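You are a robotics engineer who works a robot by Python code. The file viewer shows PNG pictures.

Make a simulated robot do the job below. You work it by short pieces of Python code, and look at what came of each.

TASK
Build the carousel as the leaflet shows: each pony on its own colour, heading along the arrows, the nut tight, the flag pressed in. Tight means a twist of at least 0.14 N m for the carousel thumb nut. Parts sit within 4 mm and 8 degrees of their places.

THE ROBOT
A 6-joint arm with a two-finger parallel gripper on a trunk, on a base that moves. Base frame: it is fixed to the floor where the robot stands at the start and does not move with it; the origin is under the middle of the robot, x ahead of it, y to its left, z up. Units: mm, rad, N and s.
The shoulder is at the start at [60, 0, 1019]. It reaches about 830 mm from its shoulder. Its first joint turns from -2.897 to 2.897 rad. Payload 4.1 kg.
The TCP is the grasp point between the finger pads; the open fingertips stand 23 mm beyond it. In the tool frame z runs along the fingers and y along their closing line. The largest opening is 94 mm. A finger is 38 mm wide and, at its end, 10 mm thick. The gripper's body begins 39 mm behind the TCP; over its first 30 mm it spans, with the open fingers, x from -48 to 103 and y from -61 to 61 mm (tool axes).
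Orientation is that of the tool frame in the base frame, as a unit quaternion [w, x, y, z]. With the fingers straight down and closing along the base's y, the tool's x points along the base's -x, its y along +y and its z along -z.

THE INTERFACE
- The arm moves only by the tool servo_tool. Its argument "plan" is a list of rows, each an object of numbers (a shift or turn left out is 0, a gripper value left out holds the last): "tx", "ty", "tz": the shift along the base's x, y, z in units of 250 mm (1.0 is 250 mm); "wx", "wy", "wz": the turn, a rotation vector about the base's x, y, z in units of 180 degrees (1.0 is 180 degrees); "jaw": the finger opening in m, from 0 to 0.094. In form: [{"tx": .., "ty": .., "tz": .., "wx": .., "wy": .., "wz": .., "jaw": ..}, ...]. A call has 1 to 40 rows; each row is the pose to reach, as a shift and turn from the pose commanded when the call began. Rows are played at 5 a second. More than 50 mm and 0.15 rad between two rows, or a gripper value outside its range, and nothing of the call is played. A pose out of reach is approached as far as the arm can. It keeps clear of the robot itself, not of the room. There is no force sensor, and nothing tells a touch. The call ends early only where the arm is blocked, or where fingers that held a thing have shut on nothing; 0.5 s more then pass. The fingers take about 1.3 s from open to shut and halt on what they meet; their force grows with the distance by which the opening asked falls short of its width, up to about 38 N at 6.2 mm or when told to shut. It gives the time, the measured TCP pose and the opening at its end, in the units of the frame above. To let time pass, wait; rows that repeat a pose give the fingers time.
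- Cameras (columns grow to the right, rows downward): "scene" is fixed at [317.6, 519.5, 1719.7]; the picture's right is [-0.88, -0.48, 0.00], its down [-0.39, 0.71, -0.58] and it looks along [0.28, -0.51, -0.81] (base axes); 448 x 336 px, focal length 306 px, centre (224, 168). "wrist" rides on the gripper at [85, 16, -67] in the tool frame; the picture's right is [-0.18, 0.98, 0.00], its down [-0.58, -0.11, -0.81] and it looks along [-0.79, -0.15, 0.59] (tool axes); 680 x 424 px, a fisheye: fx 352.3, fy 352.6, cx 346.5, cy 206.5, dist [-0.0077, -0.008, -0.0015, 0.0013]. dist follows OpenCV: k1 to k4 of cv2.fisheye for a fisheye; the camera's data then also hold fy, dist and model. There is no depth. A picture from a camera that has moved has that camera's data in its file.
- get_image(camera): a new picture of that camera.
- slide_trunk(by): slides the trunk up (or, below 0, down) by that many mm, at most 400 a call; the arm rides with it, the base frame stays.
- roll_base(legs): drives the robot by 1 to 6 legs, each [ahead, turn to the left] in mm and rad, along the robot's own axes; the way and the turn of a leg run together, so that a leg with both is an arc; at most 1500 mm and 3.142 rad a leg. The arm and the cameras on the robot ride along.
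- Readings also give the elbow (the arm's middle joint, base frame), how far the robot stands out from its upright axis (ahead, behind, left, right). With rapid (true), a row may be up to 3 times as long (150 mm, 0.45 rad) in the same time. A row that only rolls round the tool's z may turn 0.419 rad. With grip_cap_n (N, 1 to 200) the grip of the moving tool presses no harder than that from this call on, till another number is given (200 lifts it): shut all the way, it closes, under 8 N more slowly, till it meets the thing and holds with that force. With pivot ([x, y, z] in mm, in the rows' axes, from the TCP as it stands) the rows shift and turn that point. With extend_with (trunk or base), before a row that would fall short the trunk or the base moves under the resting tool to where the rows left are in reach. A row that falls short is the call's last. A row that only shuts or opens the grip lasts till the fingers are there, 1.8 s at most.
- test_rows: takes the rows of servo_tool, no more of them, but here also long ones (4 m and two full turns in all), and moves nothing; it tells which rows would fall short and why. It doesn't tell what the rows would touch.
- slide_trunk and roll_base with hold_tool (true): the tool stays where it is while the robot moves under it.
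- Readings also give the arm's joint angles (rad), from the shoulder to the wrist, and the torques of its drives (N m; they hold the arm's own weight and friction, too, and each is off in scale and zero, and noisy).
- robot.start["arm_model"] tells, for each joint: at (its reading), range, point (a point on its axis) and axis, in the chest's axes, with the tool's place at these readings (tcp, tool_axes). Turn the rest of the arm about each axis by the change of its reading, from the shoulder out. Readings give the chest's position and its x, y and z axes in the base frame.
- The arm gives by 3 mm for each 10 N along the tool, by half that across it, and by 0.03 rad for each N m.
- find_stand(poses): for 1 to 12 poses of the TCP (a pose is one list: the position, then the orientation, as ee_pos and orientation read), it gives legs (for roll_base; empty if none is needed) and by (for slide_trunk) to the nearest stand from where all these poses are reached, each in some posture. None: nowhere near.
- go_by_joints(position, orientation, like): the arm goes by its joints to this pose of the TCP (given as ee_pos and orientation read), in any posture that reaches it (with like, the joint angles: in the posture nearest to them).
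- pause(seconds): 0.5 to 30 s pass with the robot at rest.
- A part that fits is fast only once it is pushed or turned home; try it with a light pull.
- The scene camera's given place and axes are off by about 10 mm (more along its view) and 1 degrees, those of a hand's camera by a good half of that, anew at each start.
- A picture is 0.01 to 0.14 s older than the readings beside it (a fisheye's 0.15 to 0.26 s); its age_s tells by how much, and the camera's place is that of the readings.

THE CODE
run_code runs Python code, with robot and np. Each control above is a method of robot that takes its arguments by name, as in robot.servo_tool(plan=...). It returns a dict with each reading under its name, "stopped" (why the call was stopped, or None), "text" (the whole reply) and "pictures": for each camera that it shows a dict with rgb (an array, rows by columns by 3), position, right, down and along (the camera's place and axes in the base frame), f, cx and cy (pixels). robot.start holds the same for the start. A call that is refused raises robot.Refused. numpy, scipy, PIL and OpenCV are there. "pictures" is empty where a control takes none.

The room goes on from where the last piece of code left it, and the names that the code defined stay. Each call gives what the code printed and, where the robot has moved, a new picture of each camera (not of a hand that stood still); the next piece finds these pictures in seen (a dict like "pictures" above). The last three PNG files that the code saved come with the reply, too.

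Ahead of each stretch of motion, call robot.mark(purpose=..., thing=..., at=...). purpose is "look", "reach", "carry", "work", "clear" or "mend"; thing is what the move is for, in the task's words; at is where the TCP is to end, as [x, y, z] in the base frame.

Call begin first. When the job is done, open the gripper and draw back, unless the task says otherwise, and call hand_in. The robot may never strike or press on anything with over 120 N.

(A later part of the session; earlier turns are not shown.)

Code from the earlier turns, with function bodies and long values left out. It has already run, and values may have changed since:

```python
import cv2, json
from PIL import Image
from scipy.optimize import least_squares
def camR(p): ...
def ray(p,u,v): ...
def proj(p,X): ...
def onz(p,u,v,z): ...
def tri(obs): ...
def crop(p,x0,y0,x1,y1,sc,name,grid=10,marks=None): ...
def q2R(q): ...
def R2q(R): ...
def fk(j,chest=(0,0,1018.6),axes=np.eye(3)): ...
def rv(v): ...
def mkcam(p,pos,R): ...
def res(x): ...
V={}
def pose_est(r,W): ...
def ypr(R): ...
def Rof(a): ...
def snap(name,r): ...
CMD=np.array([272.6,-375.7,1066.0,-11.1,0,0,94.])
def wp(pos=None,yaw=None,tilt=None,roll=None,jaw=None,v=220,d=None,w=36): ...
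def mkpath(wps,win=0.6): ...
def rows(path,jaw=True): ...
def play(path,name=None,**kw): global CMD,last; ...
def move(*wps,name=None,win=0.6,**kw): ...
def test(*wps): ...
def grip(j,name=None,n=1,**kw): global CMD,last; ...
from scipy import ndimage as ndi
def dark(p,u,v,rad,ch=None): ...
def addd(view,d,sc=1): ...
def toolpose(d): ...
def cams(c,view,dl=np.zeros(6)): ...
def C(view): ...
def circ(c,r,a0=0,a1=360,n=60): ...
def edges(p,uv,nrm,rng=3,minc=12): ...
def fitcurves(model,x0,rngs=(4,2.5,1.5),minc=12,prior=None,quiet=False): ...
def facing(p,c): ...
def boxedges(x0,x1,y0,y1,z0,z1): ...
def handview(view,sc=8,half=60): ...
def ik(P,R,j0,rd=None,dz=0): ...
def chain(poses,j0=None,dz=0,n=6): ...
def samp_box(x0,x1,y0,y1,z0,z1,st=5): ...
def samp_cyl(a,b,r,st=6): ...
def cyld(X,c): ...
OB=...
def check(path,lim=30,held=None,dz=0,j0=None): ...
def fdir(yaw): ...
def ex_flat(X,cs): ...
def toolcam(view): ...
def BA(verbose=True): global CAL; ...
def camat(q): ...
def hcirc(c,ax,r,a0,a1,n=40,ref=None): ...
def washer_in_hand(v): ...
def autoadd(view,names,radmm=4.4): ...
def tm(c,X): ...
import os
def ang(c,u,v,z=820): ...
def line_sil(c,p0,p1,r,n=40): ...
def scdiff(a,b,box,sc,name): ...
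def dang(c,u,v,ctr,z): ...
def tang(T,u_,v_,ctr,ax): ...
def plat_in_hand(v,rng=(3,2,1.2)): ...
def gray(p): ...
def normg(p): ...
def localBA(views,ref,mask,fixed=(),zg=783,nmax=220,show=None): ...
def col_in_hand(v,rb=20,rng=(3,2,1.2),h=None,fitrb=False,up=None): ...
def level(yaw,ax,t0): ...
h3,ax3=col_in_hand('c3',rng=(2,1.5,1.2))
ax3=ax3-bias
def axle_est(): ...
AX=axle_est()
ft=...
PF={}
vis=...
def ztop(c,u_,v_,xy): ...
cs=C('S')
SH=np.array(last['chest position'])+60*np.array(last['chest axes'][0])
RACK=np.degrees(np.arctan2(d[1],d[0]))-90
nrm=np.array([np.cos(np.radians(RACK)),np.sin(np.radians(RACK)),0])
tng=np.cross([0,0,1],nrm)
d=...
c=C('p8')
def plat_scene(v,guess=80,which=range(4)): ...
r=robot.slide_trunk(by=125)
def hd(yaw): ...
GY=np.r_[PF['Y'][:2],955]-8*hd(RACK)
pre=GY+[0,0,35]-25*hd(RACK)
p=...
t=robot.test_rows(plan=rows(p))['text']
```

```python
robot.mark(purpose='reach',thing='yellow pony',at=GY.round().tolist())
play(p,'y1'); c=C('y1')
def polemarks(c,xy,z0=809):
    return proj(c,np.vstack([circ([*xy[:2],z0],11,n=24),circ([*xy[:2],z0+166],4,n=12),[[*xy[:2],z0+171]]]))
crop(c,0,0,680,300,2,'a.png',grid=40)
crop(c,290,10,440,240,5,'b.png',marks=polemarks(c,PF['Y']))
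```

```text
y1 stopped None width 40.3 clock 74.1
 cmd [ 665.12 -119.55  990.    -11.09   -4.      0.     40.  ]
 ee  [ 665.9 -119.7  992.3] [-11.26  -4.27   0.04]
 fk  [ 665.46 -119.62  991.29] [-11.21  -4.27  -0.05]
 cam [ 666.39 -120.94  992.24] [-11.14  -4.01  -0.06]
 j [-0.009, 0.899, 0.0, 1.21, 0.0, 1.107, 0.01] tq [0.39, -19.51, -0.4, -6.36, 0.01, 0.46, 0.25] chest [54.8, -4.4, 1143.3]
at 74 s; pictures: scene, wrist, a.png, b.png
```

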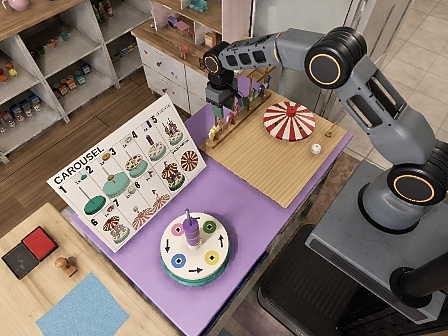

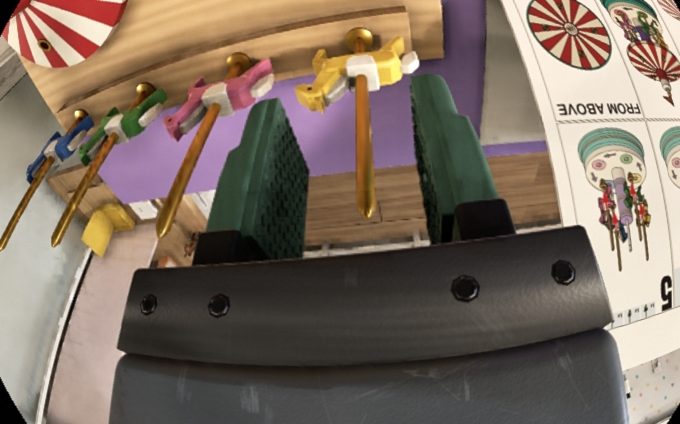

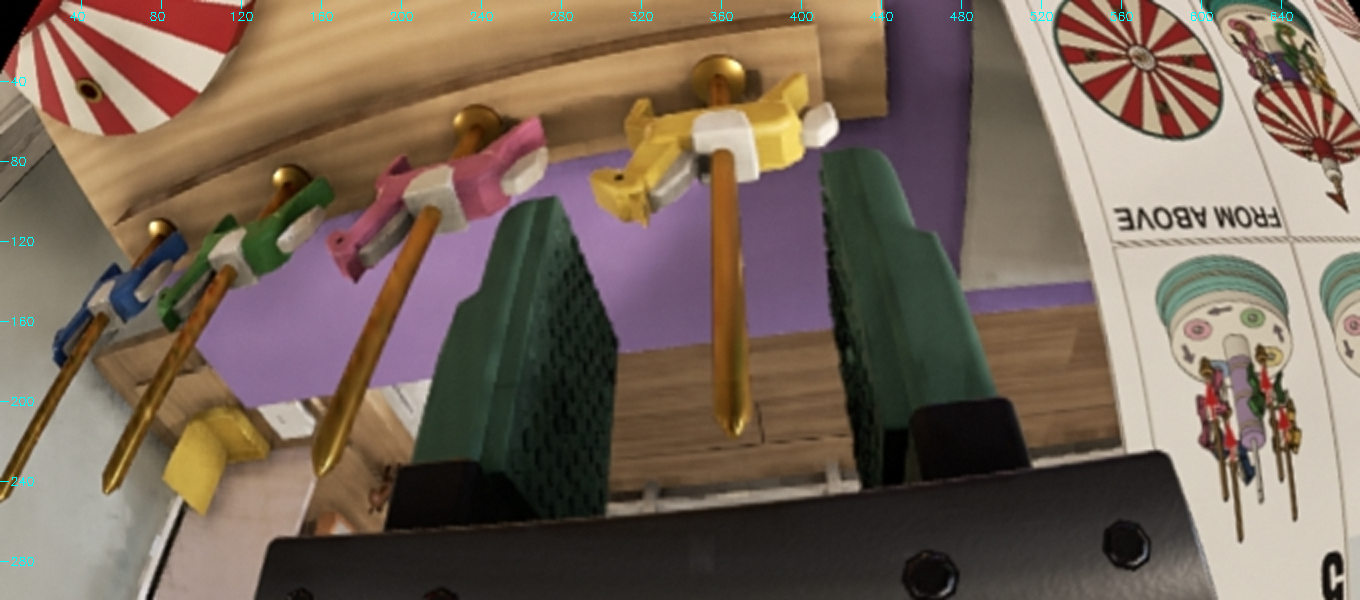

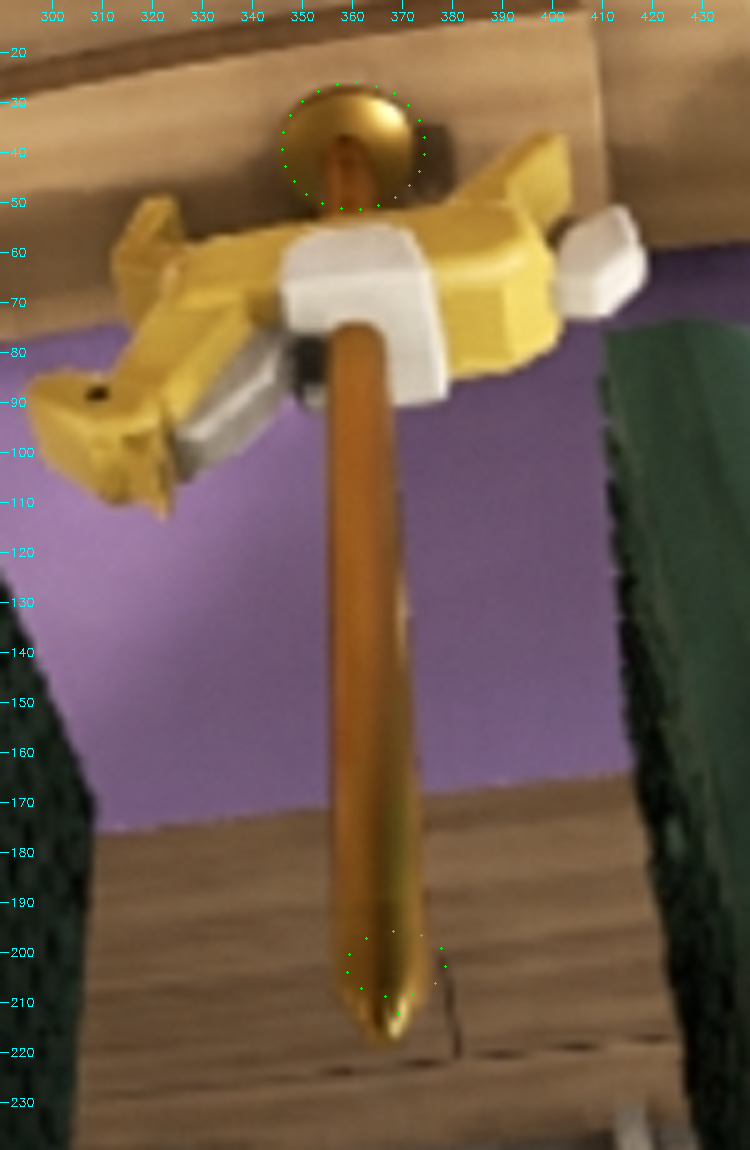

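```python
c=C('y1'); PF1={}
for k in PF:
    a=facing(c,PF[k])
    x=fitcurves(lambda x:line_sil(c,[x[0],x[1],900],[x[0],x[1],970],x[2])+[(c,circ([x[0],x[1],806.5],x[3],a-80,a+80,30))],[*PF[k][:2],4,10.3],rngs=(3,2,1.2),minc=6); PF1[k]=x[:2]; print(k,x[:2]-PF[k][:2])
GY=np.r_[(PF1['Y']-PF['Y'][:2])@tng[:2]*tng[:2]+PF['Y'][:2],955]-8*hd(RACK); print(GY)
move(wp(GY,v=60,jaw=24),name='y2')
c=C('y2'); a=facing(c,PF['Y'])
x=fitcurves(lambda x:line_sil(c,[x[0],x[1],885],[x[0],x[1],925],x[2])+[(c,circ([x[0],x[1],806.5],x[3],a-80,a+80,30))],[*PF1['Y'],4,10.3],rngs=(4,2,1.2),minc=6)
print('pole in tool at TCP level',c['R'].T@(np.r_[x[:2],c['P'][2]]-c['P']))
crop(c,290,0,440,270,4,'a.png',marks=polemarks(c,x))
```

```text
fit n 100 med 0.21 in 0.9 [ 697.93 -127.39    3.96   10.43]
Y [ 0.43 -1.49]
  fit n 108 med 0.13 in 0.98 [ 677.87 -225.23    3.87   10.91]
P [-0.38 -1.  ]
  fit n 101 med 0.11 in 0.9 [ 656.39 -319.92    3.81    8.1 ]
G [-2.51  2.87]
  fit n 104 med 0.11 in 0.93 [ 636.05 -417.3     3.8     8.2 ]
B [-2.84  4.02]
[ 689.38 -125.72  955.  ]
y2 stopped None width 24.8 clock 75.7
 cmd [ 689.38 -125.72  955.    -11.09   -4.      0.     24.  ]
 ee  [ 688.4 -127.9  955.6] [-11.26  -4.38   0.03]
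 fk  [ 689.27 -127.74  955.08] [-11.38  -4.27  -0.04]
 cam [ 688.58 -127.47  956.11] [-11.41  -4.31  -0.02]
 j [-0.003, 1.051, 0.0, 1.038, 0.0, 1.127, 0.007] tq [0.37, -21.21, -0.49, -5.78, -0.04, 0.28, 0.14] chest [54.9, -4.5, 1143.3]
  fit n 103 med 0.12 in 0.77 [ 698.08 -128.62    3.79    9.94]
pole in tool at TCP level [-9.09  0.91 -0.68]
at 76 s; pictures: scene, wrist, a.png
```

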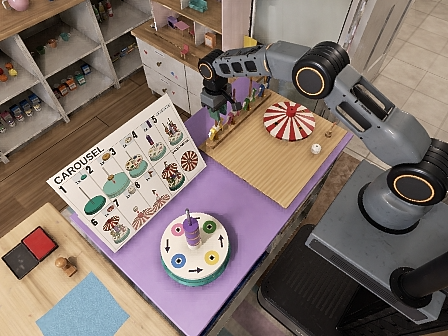

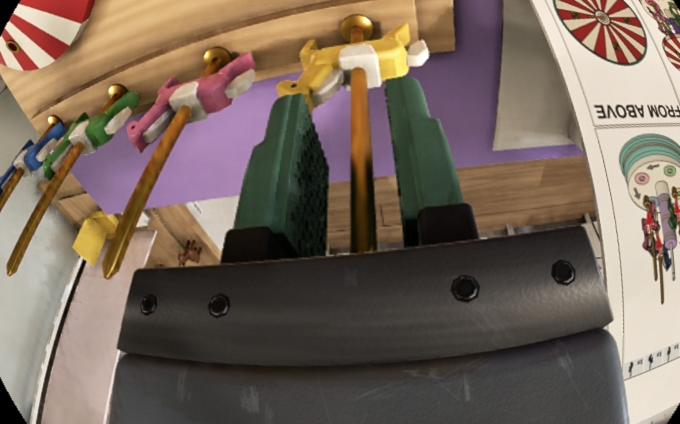

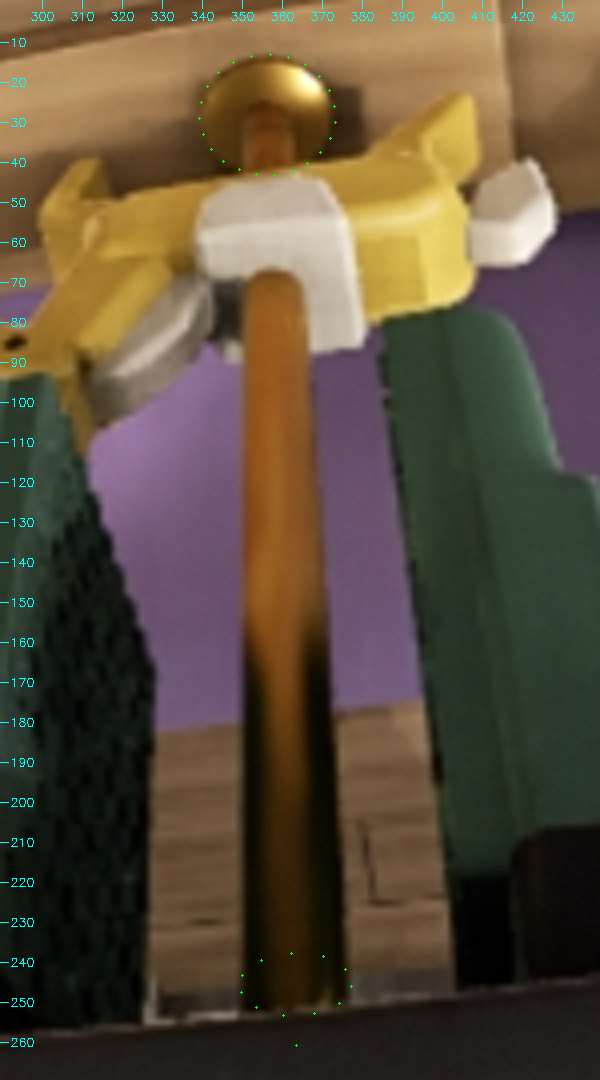

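```python
grip(0,name='y3',grip_cap_n=200)
TH=79.06; RH=66.2
def sock(i,th=None):
    a=np.radians((TH if th is None else th)+90*i); return np.r_[AX+RH*np.array([np.cos(a),np.sin(a)]),845.3]
c=C('y3'); upY=c['R'].T@[0,0,1.]; fY=c['R'].T@(np.r_[x[:2],806]-c['P']); print(fY,upY)
def ponycloud(f,up,delta=0):
    ey=rv(up*np.radians(-delta))@np.array([0,1.,0]); ex=np.cross(ey,up)
    B=np.vstack([samp_box(-11,11,-42,40,16,66,5),samp_box(-7,7,-42,-8,66,94,5),samp_cyl([0,0,-15],[0,0,174],4),samp_cyl([0,0,0],[0,0,3],11)])
    return f+B@np.array([ex,ey,up])
held=ponycloud(fY,upY); OB.pop('pY'); OB.pop('bY')
yaw=TH+90-180; Rr=Rof([yaw,-4,0]); 
pre=sock(1)+[0,0,15+12]-22*hd(yaw)-Rr@fY
p=mkpath([wp(d=[0,0,28],v=45),wp([640,-60,1020]),wp(pre+[-5,-50,12],yaw=yaw),wp(pre,v=120)])
j=check(p,lim=40,held=held); t=robot.test_rows(plan=rows(p))['text']; print(t)
print(proj(camat(p[-1]),[sock(1),sock(0),sock(2)]))
ims=[cv2.resize(V[v]['W']['rgb'][0:120,270:440],None,fx=6,fy=6,interpolation=cv2.INTER_CUBIC) for v in ('y2','y3')]
Image.fromarray(np.vstack(ims)).save('a.png')
```

```text
y3 stopped None width 7.2 clock 76.5
 cmd [ 689.38 -125.72  955.    -11.09   -4.      0.      0.  ]
 ee  [ 688.2 -128.   955.2] [-11.24  -4.06   0.29]
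 fk  [ 689.19 -127.19  955.24] [-11.33  -3.87   0.34]
 cam [ 688.09 -127.95  953.6 ] [-11.37  -3.89   0.31]
 j [-0.002, 1.045, 0.0, 1.049, 0.007, 1.115, 0.002] tq [-0.09, -20.92, -0.34, -6.45, -0.07, 0.36, 0.17] chest [54.9, -4.5, 1143.3]
[-19.51  -0.09 147.92] [ 0.07  0.01 -1.  ]
rows 19 joint margin 0.66 max step 0.14 end j [-0.92  0.53  1.76  0.07  0.89  0.87]
  {('held', 'tray'): (4.6, 0), ('held', 'leaf1'): (27.6, 4), ('held', 'bP'): (14.8, 0), ('held', 'disc'): (12.1, 18), ('body', 'axle'): (38.6, 13), ('held', 'column'): (39.8, 13), ('conn', 'axle'): (38.2, 15), ('held', 'base'): (36.3, 18)}
every row is in reach
[[358.49  39.35]
 [447.8  100.15]
 [297.03 120.99]]
at 77 s; pictures: scene, wrist, a.png
```

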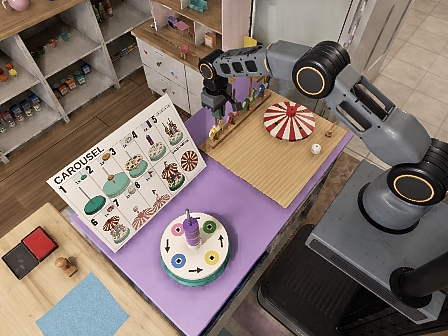

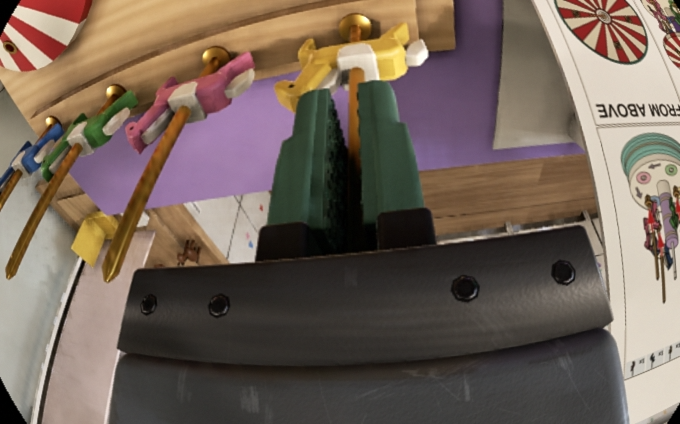

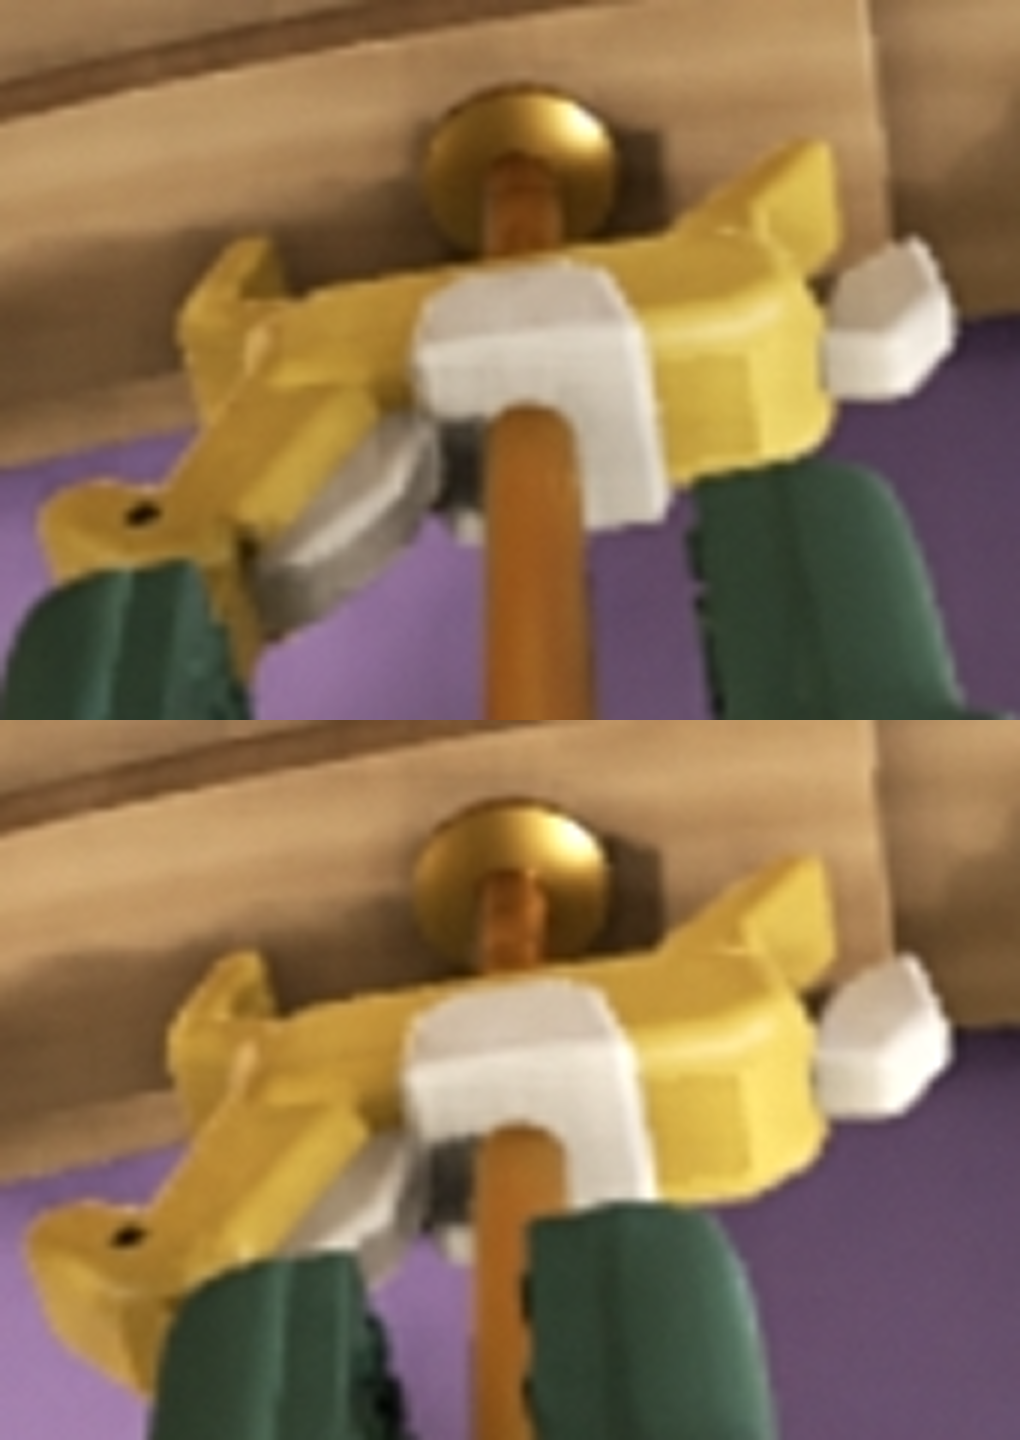

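```python
p=mkpath([wp(d=[0,0,38],v=50),wp([630,-60,1022]),wp(pre+[-5,-50,12],yaw=yaw),wp(pre,v=120)])
robot.mark(purpose='carry',thing='yellow pony',at=(sock(1)-Rr@fY).round().tolist())
play(p,'y4'); c=C('y4')
def sq(ctr,ang,h,n=6):
    e1=hd(ang); e2=hd(ang+90); t=np.linspace(-h,h,n)[:,None]
    return [ctr+a*h+b*t for a,b in ((e1,e2),(-e1,e2),(e2,e1),(-e2,e1))]
crop(c,230,0,500,150,5,'a.png',grid=20,marks=proj(c,np.vstack([circ(sock(i),21,n=30) for i in range(3)]+[circ([*AX,845.3],98.4,n=120)]+sq(sock(1),TH,4.6))))
```

```text
y4 stopped None width 7.2 clock 80.8
 cmd [ 450.53  296.29 1021.22  -10.94   -4.      0.      0.  ]
 ee  [ 450.   297.  1019.9] [-11.26  -4.38   0.03]
 fk  [ 450.62  298.51 1020.26] [-11.23  -4.19  -0.01]
 cam [ 450.62  298.02 1019.88] [-11.18  -4.24   0.08]
 j [-0.923, 0.541, 0.0, 1.752, 0.075, 0.894, 0.876] tq [0.13, -15.96, -0.36, -5.24, 0.01, 0.26, 0.19] chest [54.9, -4.3, 1143.3]
at 81 s; pictures: scene, wrist, a.png
```

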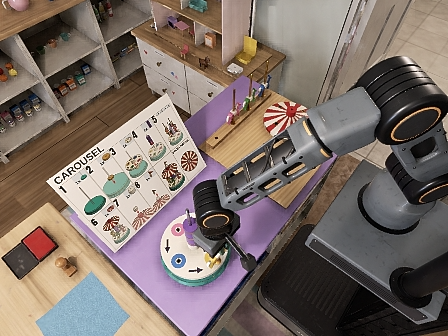

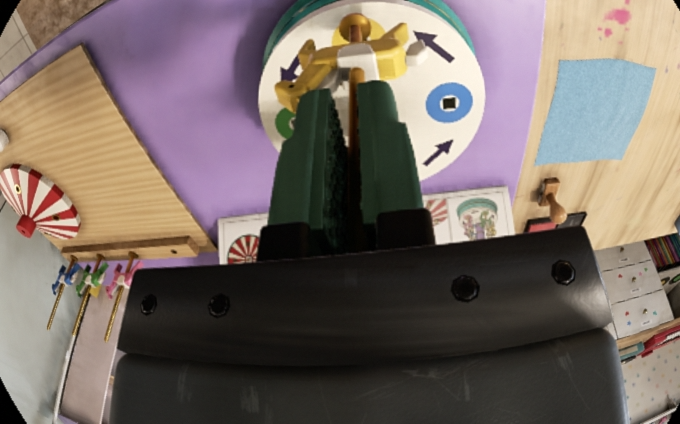

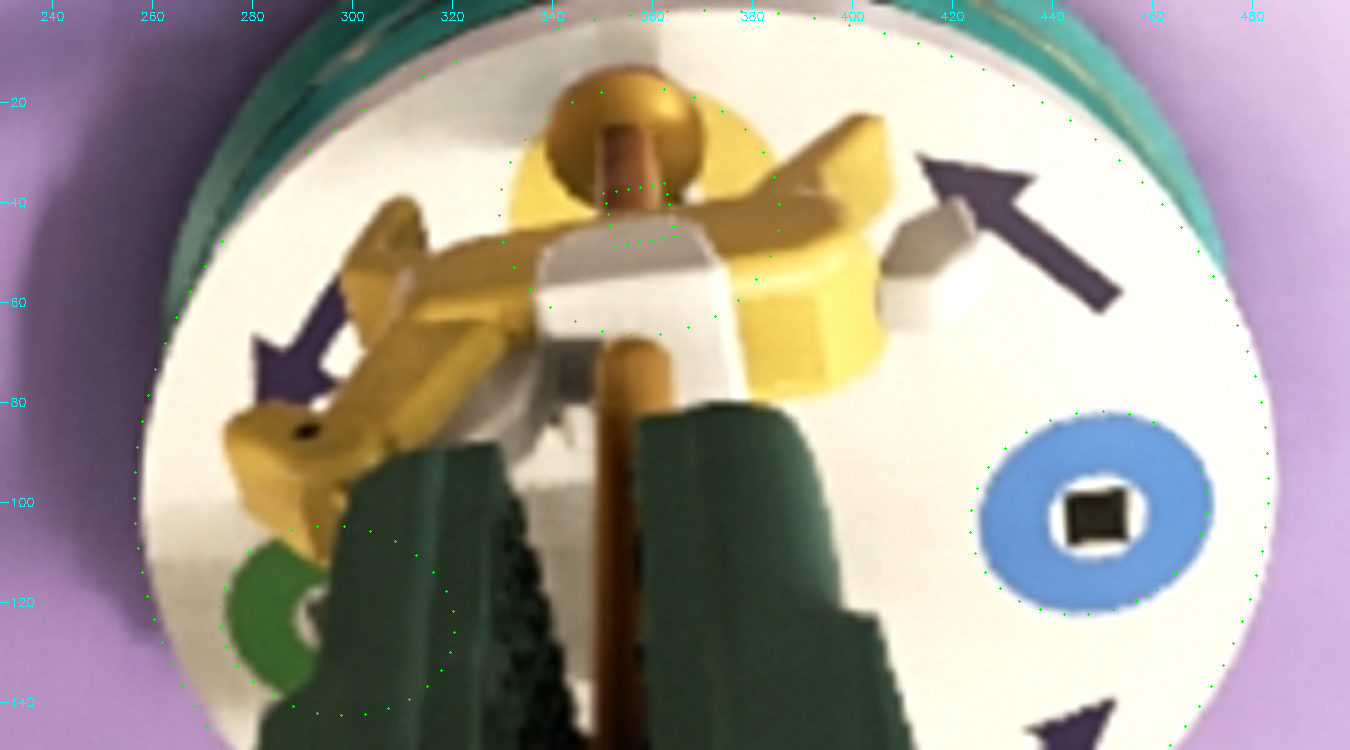

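```python
def topview(c,ctr,ang,half=105,sc=6):
    g=(np.arange(int(2*half*sc))+.5)/sc-half; A,B=np.meshgrid(g,-g)
    X=ctr+A.reshape(-1,1)*hd(ang)+B.reshape(-1,1)*hd(ang+90); uv=proj(c,X).astype(np.float32).reshape(*A.shape,2)
    return cv2.remap(c['rgb'],uv[...,0],uv[...,1],cv2.INTER_CUBIC)
c=C('p3'); h,ax=plat_in_hand('p3'); ctr=tm(c,h-30.1*ax)[0]; print(ctr)
res_=[]
for u_,v_,a0,a1 in ((278,77,160,380),(488,94,110,330)):
    X=onz(c,u_,v_,ctr[2])
    x=fitcurves(lambda x:[(c,circ([x[0],x[1],ctr[2]],x[2],a0,a1)),(c,circ([x[0],x[1],ctr[2]],x[3]))],[*X[:2],20.3,8.6],rngs=(2,1.2,1)); d=x[:2]-ctr[:2]; an=np.degrees(np.arctan2(d[1],d[0])); print(np.hypot(*d),an)
    y=fitcurves(lambda y:[(c,(L-L.mean(0))*.7+L.mean(0)) for L in sq(np.r_[y[:2],ctr[2]],y[2],y[3],12)],[*x[:2],an,5.4],rngs=(2,1.2,1)); d=y[:2]-ctr[:2]; print(np.hypot(*d),np.degrees(np.arctan2(d[1],d[0]))); res_.append(an)
a0=(res_[0]+90+res_[1]+180)/2; print(a0)
im=topview(c,ctr+66*hd(a0+225),a0+225+90,30,15)
for t in range(-30,31,5):
    cv2.line(im,((t+30)*15,0),((t+30)*15,900),(0,200,200),1); cv2.line(im,(0,(t+30)*15),(900,(t+30)*15),(0,200,200),1)
Image.fromarray(im).save('a.png'); Image.fromarray(topview(c,ctr,a0,105,5)).save('b.png')
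cs=dict(C('S')); cs['rgb']=V['y4']['S']['rgb']; crop(cs,200,225,260,290,14,'c.png',marks=proj(cs,tm(C('y4'),[fY,fY-10*upY,fY-15*upY])))
```

```text
fit n 186 med 0.1 in 0.98 [-0.33 -0.    3.27 -0.   -0.01  4.47]
[ 533.83 -133.41  803.29]
  fit n 116 med 0.11 in 1.0 [ 549.19 -198.05   21.01    8.47]
66.43964978987887 -76.62671542098781
  fit n 48 med 0.1 in 1.0 [ 549.18 -197.87  -76.55    5.62]
66.26785626078498 -76.60030054560907
  fit n 116 med 0.1 in 0.99 [ 469.29 -148.93   21.06    8.47]
66.37993761025528 -166.48132078930033
  fit n 48 med 0.05 in 1.0 [ 469.38 -148.86 -166.38    5.68]
66.27274449642748 -166.51620164861936
13.445981894855933
at 81 s; pictures: a.png, b.png, c.png
```

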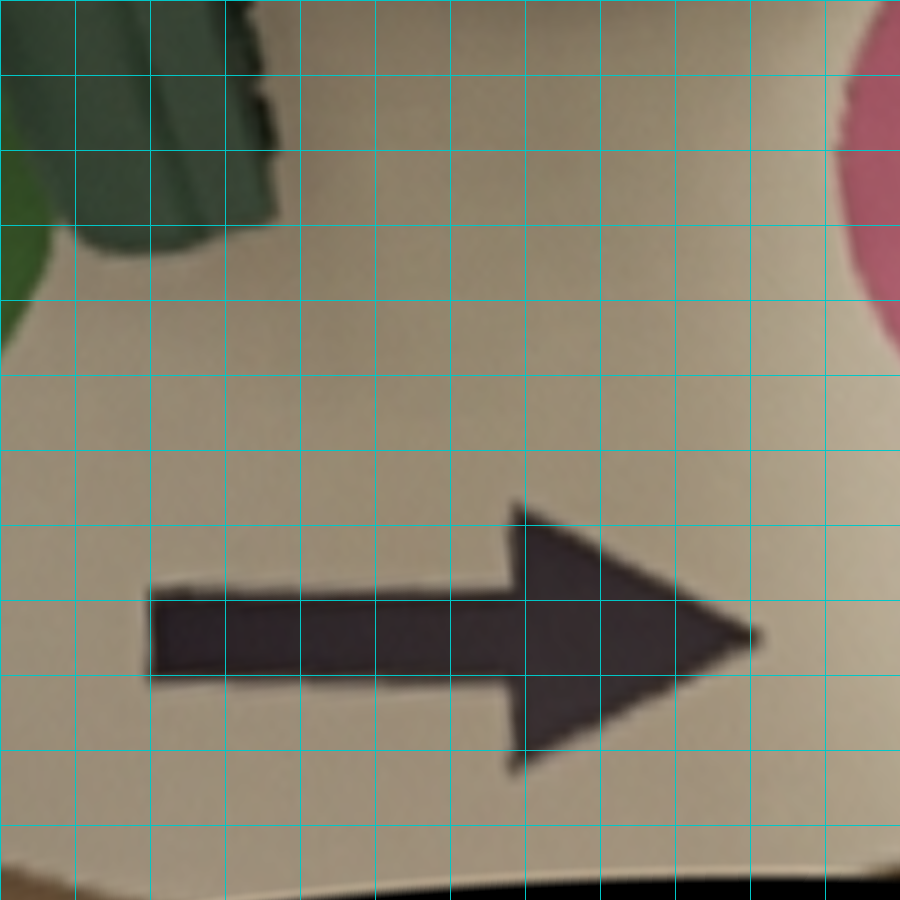

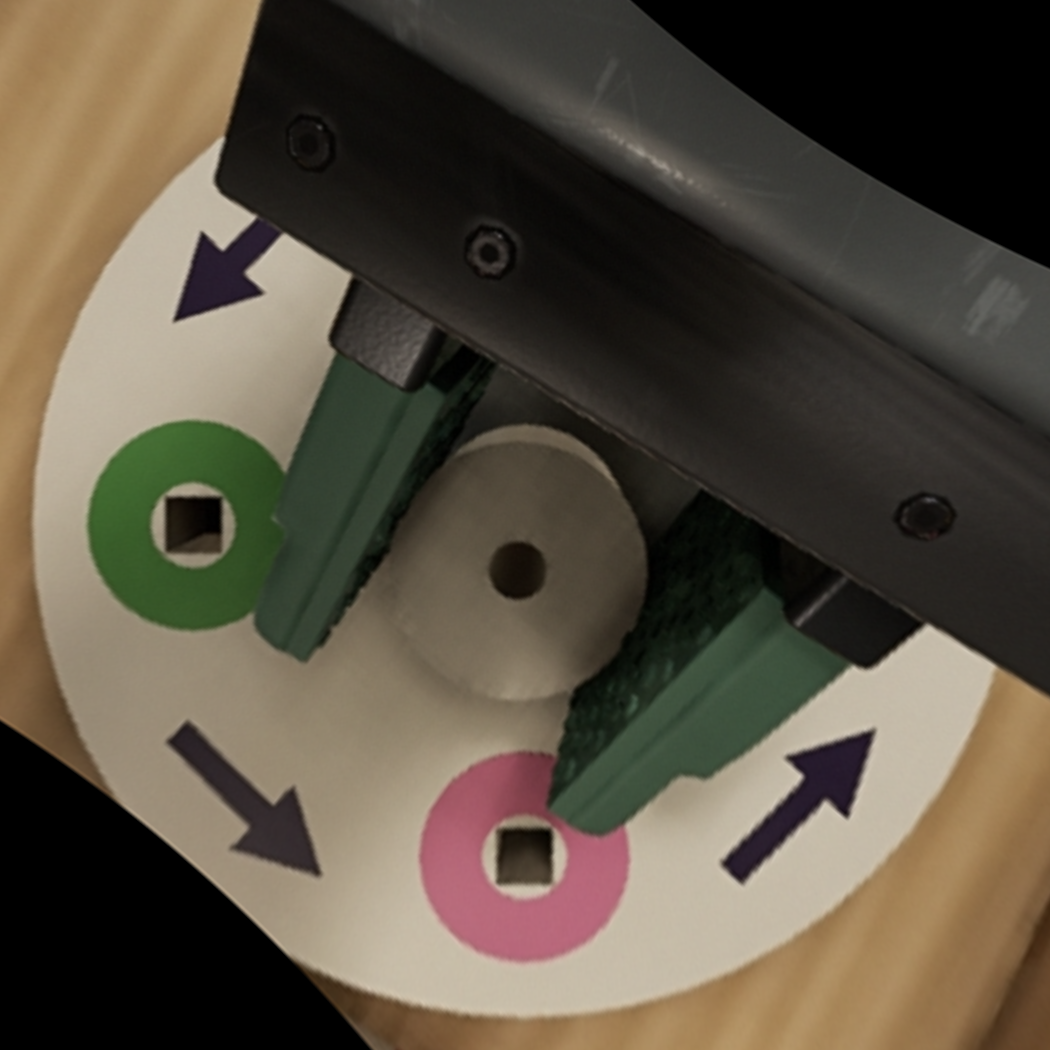

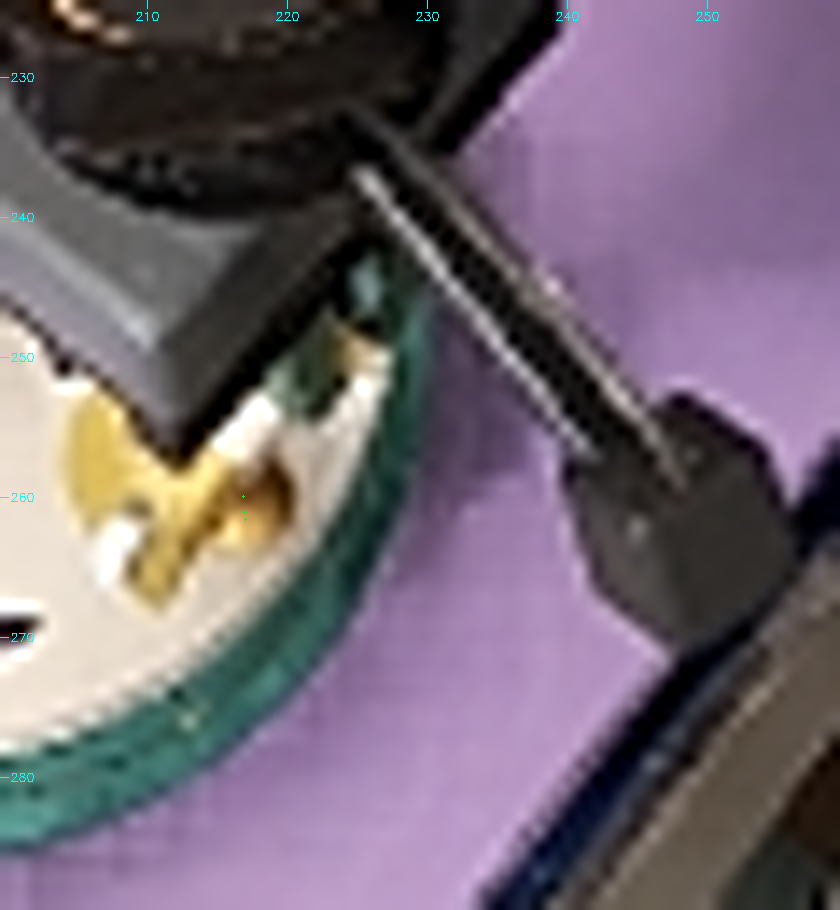

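```python
RH=66.35
def platcurves(x,which=range(4)):
    ctr=np.array(x[:3]); out=[circ(ctr,98.4,n=200)]
    for i in which:
        a=x[3]+90*i; s_=ctr+RH*hd(a); out+=[circ(s_,21.03,n=50),circ(s_,8.47,n=16)]
        er=hd(a+45); et=hd(a+135); P=lambda t,r:ctr+(78.6+r)*er+t*et
        for A,B,n in ((P(-19,3),P(3,3),10),(P(-19,-3),P(3,-3),10),(P(6,8.1),P(18,1.6),7),(P(6,-8.1),P(18,-1.6),7),(P(-20.1,-1.5),P(-20.1,1.5),3)):
            out.append(A+np.linspace(0,1,n)[:,None]*(B-A))
    return out
def handmask(c,held=None,extra=None):
    m=np.zeros((424,680),np.uint8)
    cv2.fillPoly(m,[np.array([(100,424),(125,262),(590,220),(635,424)])],1)
    w=c.get('w',8)/2
    for s_ in (1,-1):
        for B in (samp_box(-19,19,s_*w,s_*(w+11),0,23,20),samp_box(-19,19,s_*w,s_*(w+15),-39,0,20)):
            cv2.fillConvexPoly(m,cv2.convexHull(proj(c,tm(c,B)).astype(np.int32)),1)
    cv2.fillConvexPoly(m,cv2.convexHull(proj(c,np.vstack([circ([*AX,845],21),circ([*AX,981],21)])).astype(np.int32)),1)
    X=[]
    if held is not None: X.append(tm(c,held))
    if extra is not None: X.append(extra)
    for Y in X:
        for u_ in proj(c,Y): cv2.circle(m,(int(u_[0]),int(u_[1])),4,1,-1)
    return cv2.dilate(m,np.ones((5,5),np.uint8))
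def masked(c,curves,m):
    sel=[]
    for i,X in enumerate(curves):
        uv=np.round(proj(c,X)).astype(int); ok=(uv[:,0]>2)&(uv[:,0]<677)&(uv[:,1]>2)&(uv[:,1]<421); ok[ok]=m[uv[ok,1],uv[ok,0]]==0
        L,n=ndi.label(ok); sel+=[(i,np.where(L==k)[0]) for k in range(1,n+1) if (L==k).sum()>=3]
    return sel
PLACED=[]
def fitplat(v,held=None,x0=None,show=None,zs=.7,rngs=(4,2.5,1.5,1)):
    c=C(v); c['w']=V[v]['r']['width']; x0=np.r_[AX,845.3,TH] if x0 is None else x0
    m=handmask(c,held,np.vstack(PLACED) if PLACED else None); sel=masked(c,platcurves(x0),m)
    def mod(x):
        cv=platcurves(x); return [(c,cv[i][ix]) for i,ix in sel]
    x=fitcurves(mod,x0,rngs=rngs,minc=15,prior=lambda x:(x[2]-845.3)*.4/zs)
    c['marks']=proj(c,np.vstack([X for _,X in mod(x)]))
    return x,c['marks']
def collar(c,ctr,up,r,t,near=(-80,80),far=((100,130),(230,260))):
    w=c['position']-ctr; w=w-up*(w@up); w/=np.linalg.norm(w); ref=np.cross(up,w)
    return [(c,hcirc(ctr,up,r,*near,36,ref))]+[(c,hcirc(ctr+t*up,up,r,*f,10,ref)) for f in far]
Z=np.array([0,0,1.])
vs=['p1','p2','p3','y1','y2']
xc=fitcurves(lambda x:sum([collar(C(v),x[:3]+np.r_[x[5+2*i:7+2*i],0],Z,x[3],x[4],far=((95,130),(230,265))) for i,v in enumerate(vs)],[]),[*PF['P'][:2],806.5,10.5,2.5]+[0]*10,rngs=(2.5,1.5,1),minc=6,prior=lambda x:x[5:]*.5)
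ims=[]
for i,v in enumerate(vs):
    if v=='p2': continue
    c=C(v); u_=proj(c,xc[:3]).astype(int); ct=xc[:3]+np.r_[xc[5+2*i:7+2*i],0]
    crop(c,u_[0]-24,u_[1]-24,u_[0]+24,u_[1]+24,12,'t.png',grid=0,marks=proj(c,np.vstack([circ(ct,xc[3],n=40),circ(ct+xc[4]*Z,xc[3],n=40)]))); ims.append(np.array(Image.open('t.png')))
os.remove('t.png'); Image.fromarray(np.vstack([np.hstack(ims[:2]),np.hstack(ims[2:])])).save('a.png')
xp,mk=fitplat('y4',held); crop(C('y4'),230,0,500,190,5,'b.png',grid=20,marks=mk)
```

```text
fit n 251 med 0.12 in 0.95 [ 679.93 -225.98  804.77   10.71    1.76    0.33   -0.28    0.4     0.21    0.08    0.47   -1.88    0.02   -0.96   -1.68]
  fit n 213 med 0.2 in 0.94 [546.54 279.06 845.09  78.78]
at 81 s; pictures: a.png, b.png
```

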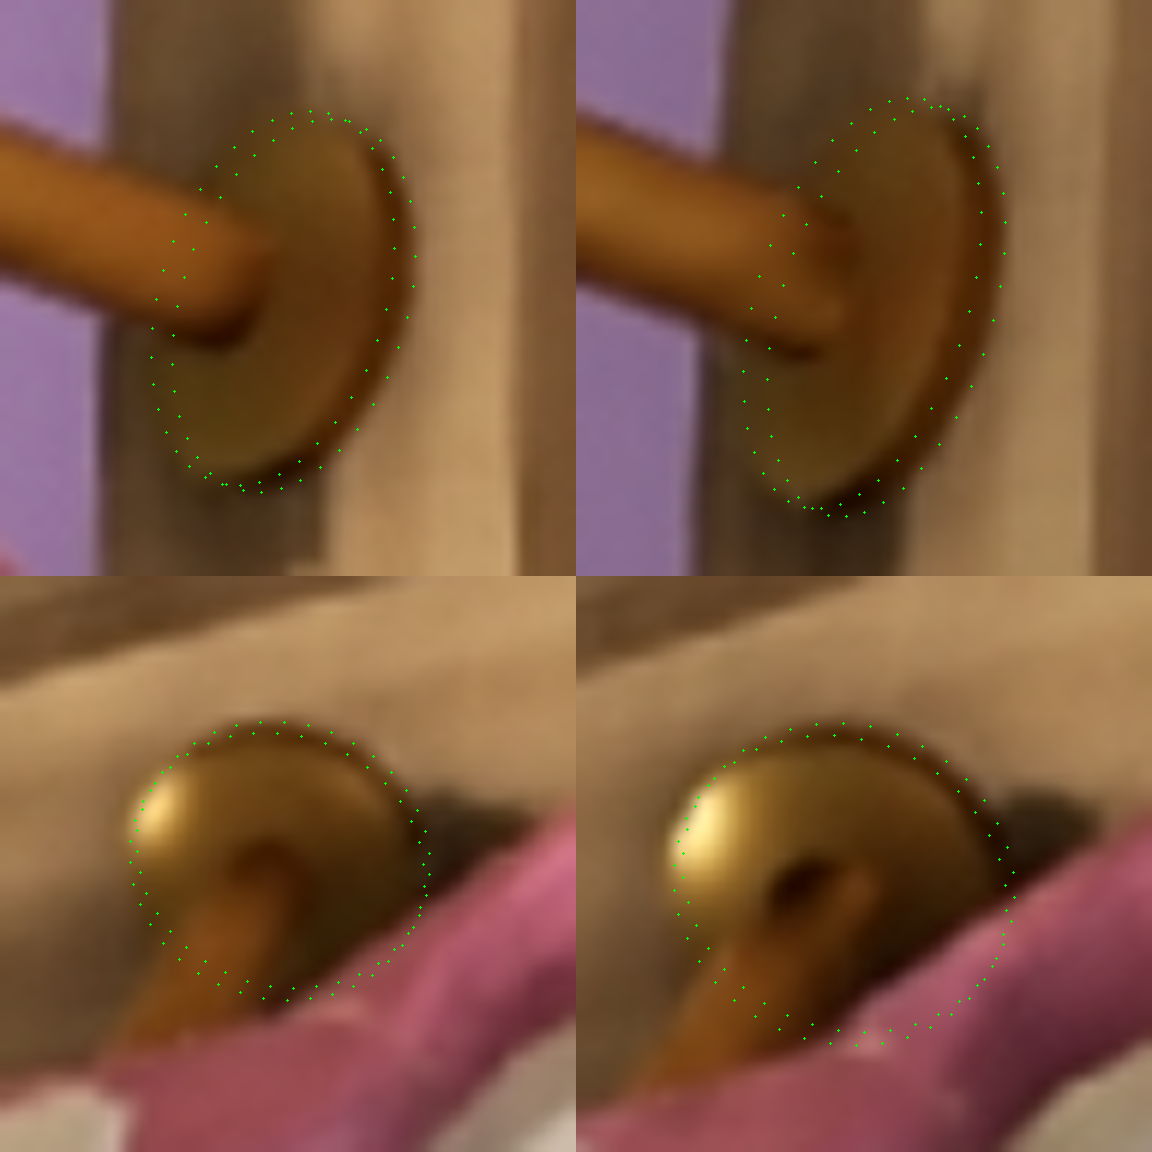

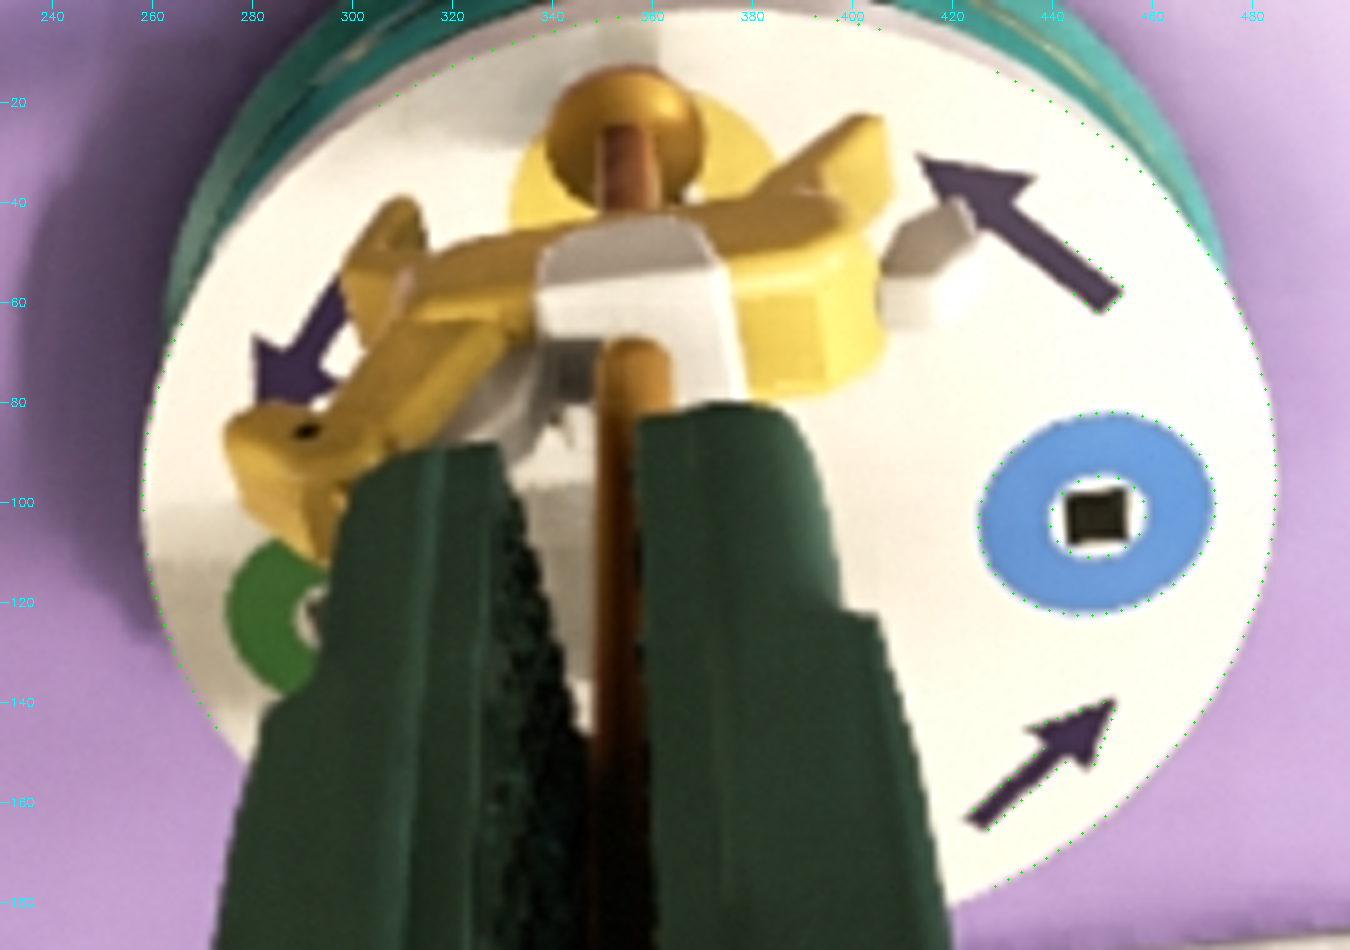

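```python
def foot_in_hand(v,f0,up,rngs=(2.5,1.5,1),near=(-80,80)):
    T=toolcam(v); e1=np.cross([0,1.,0],up); e1/=np.linalg.norm(e1); e2=np.cross(up,e1)
    x=fitcurves(lambda x:collar(T,f0+x[0]*e1+x[1]*e2,up,x[2],1.8,near=near,far=((95,140),(220,265))),[0,0,10.7],rngs=rngs,minc=8)
    return f0+x[0]*e1+x[1]*e2
def ponyview(v,f,up,yaw,name,hz=65):
    c=C(v); im=topview(c,tm(c,f+hz*up)[0],yaw-90,50,10)
    for t in range(-50,51,10): cv2.line(im,(0,(t+50)*10),(1000,(t+50)*10),(0,200,200),1)
    cv2.line(im,(500,0),(500,1000),(0,200,200),1); Image.fromarray(im[250:800]).save(name)
fY4=foot_in_hand('y4',fY,upY); print(fY4)
top=np.array([-9.1,0,-.7]); upY4=(top-fY4)/np.linalg.norm(top-fY4); print(upY4*100, 100*C('y4')['R']@upY4)
TH=xp[3]
ponyview('y4',fY4,upY4,TH-90,'a.png')
ponyview('y2',C('y2')['R'].T@(np.r_[698.08,-128.62,806]-C('y2')['P']),C('y2')['R'].T@Z,RACK,'b.png')
def offs(v,xp,i,f,up):
    c=C(v); s_=xp[:3]+RH*hd(xp[3]+90*i); pg=tm(c,f-12*up)[0]; ft_=tm(c,f)[0]
    print(v,'socket',s_,'socket-peg',(s_-pg)[:2],'collar height %.2f'%(ft_[2]-s_[2]),'lean',100*(c['R']@up)[:2],'P-cmd',c['P']-V[v]['cmd'][:3]); return s_-np.r_[pg[:2],ft_[2]]
d=offs('y4',xp,1,fY4,upY4)
```

```text
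fit n 56 med 0.19 in 0.91 [ 0.6   0.06 10.51]
[-20.11  -0.03 147.88]
[  7.39   0.02 -99.73] [  0.02  -0.02 100.  ]
y4 socket [481.45 291.96 845.09] socket-peg [22.03 -4.41] collar height 26.06 lean [ 0.02 -0.02] P-cmd [-0.04  1.82 -1.11]
at 81 s; pictures: a.png, b.png
```

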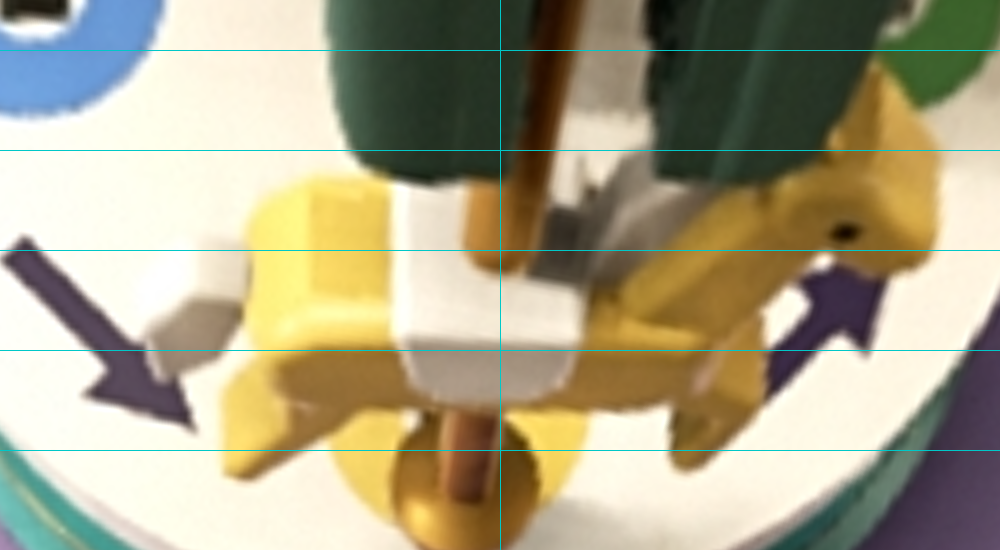

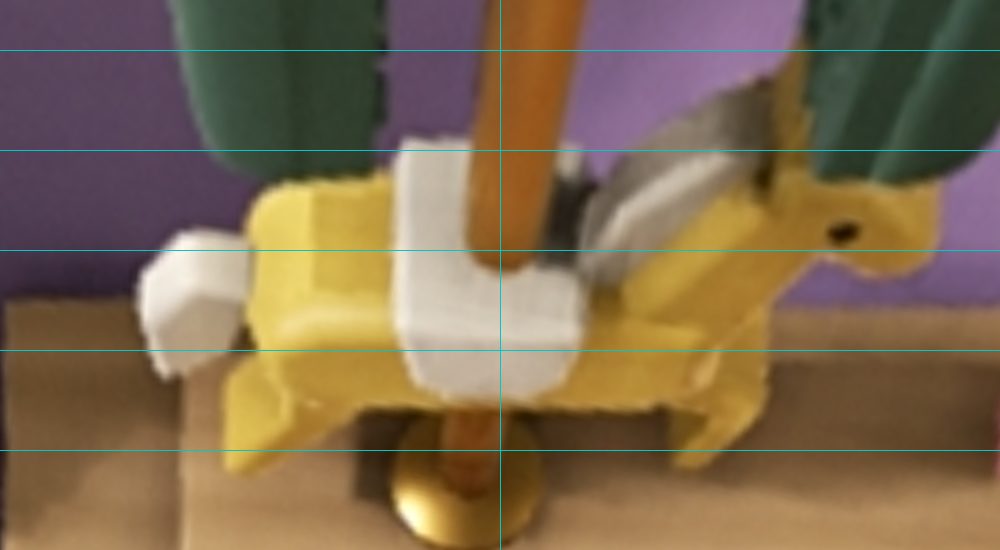

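```python
move(wp(C('y4')['P']+d+[0,0,18],v=50),name='y5',win=.6)
xp,mk=fitplat('y5',held); f=foot_in_hand('y5',fY4,upY4); d=offs('y5',xp,1,f,upY4)
crop(C('y5'),230,0,500,190,5,'b.png',grid=20,marks=np.vstack([mk,proj(C('y5'),circ(xp[:3]+RH*hd(xp[3]+90),21))]))
```

```text
y5 stopped None width 7.2 clock 82.3
 cmd [ 472.53  293.7  1012.05  -10.94   -4.      0.      0.  ]
 ee  [ 473.9  292.8 1012.7] [-11.26  -4.38   0.03]
 fk  [ 473.55  293.12 1011.91] [-11.35  -4.26  -0.02]
 cam [ 473.44  293.01 1012.91] [-11.18  -4.22   0.08]
 j [-0.883, 0.593, 0.0, 1.693, 0.073, 0.904, 0.84] tq [0.33, -16.07, -0.34, -5.63, -0.06, 0.33, 0.2] chest [55.0, -4.4, 1143.3]
  fit n 223 med 0.19 in 0.94 [548.34 276.29 845.4   78.63]
  fit n 49 med 0.23 in 0.92 [ 0.14 -0.14 10.5 ]
y5 socket [483.3  289.37 845.4 ] socket-peg [ 0.74 -1.75] collar height 17.91 lean [ 0.07 -0.02] P-cmd [ 1.07 -0.67  0.22]
at 82 s; pictures: scene, wrist, b.png
```

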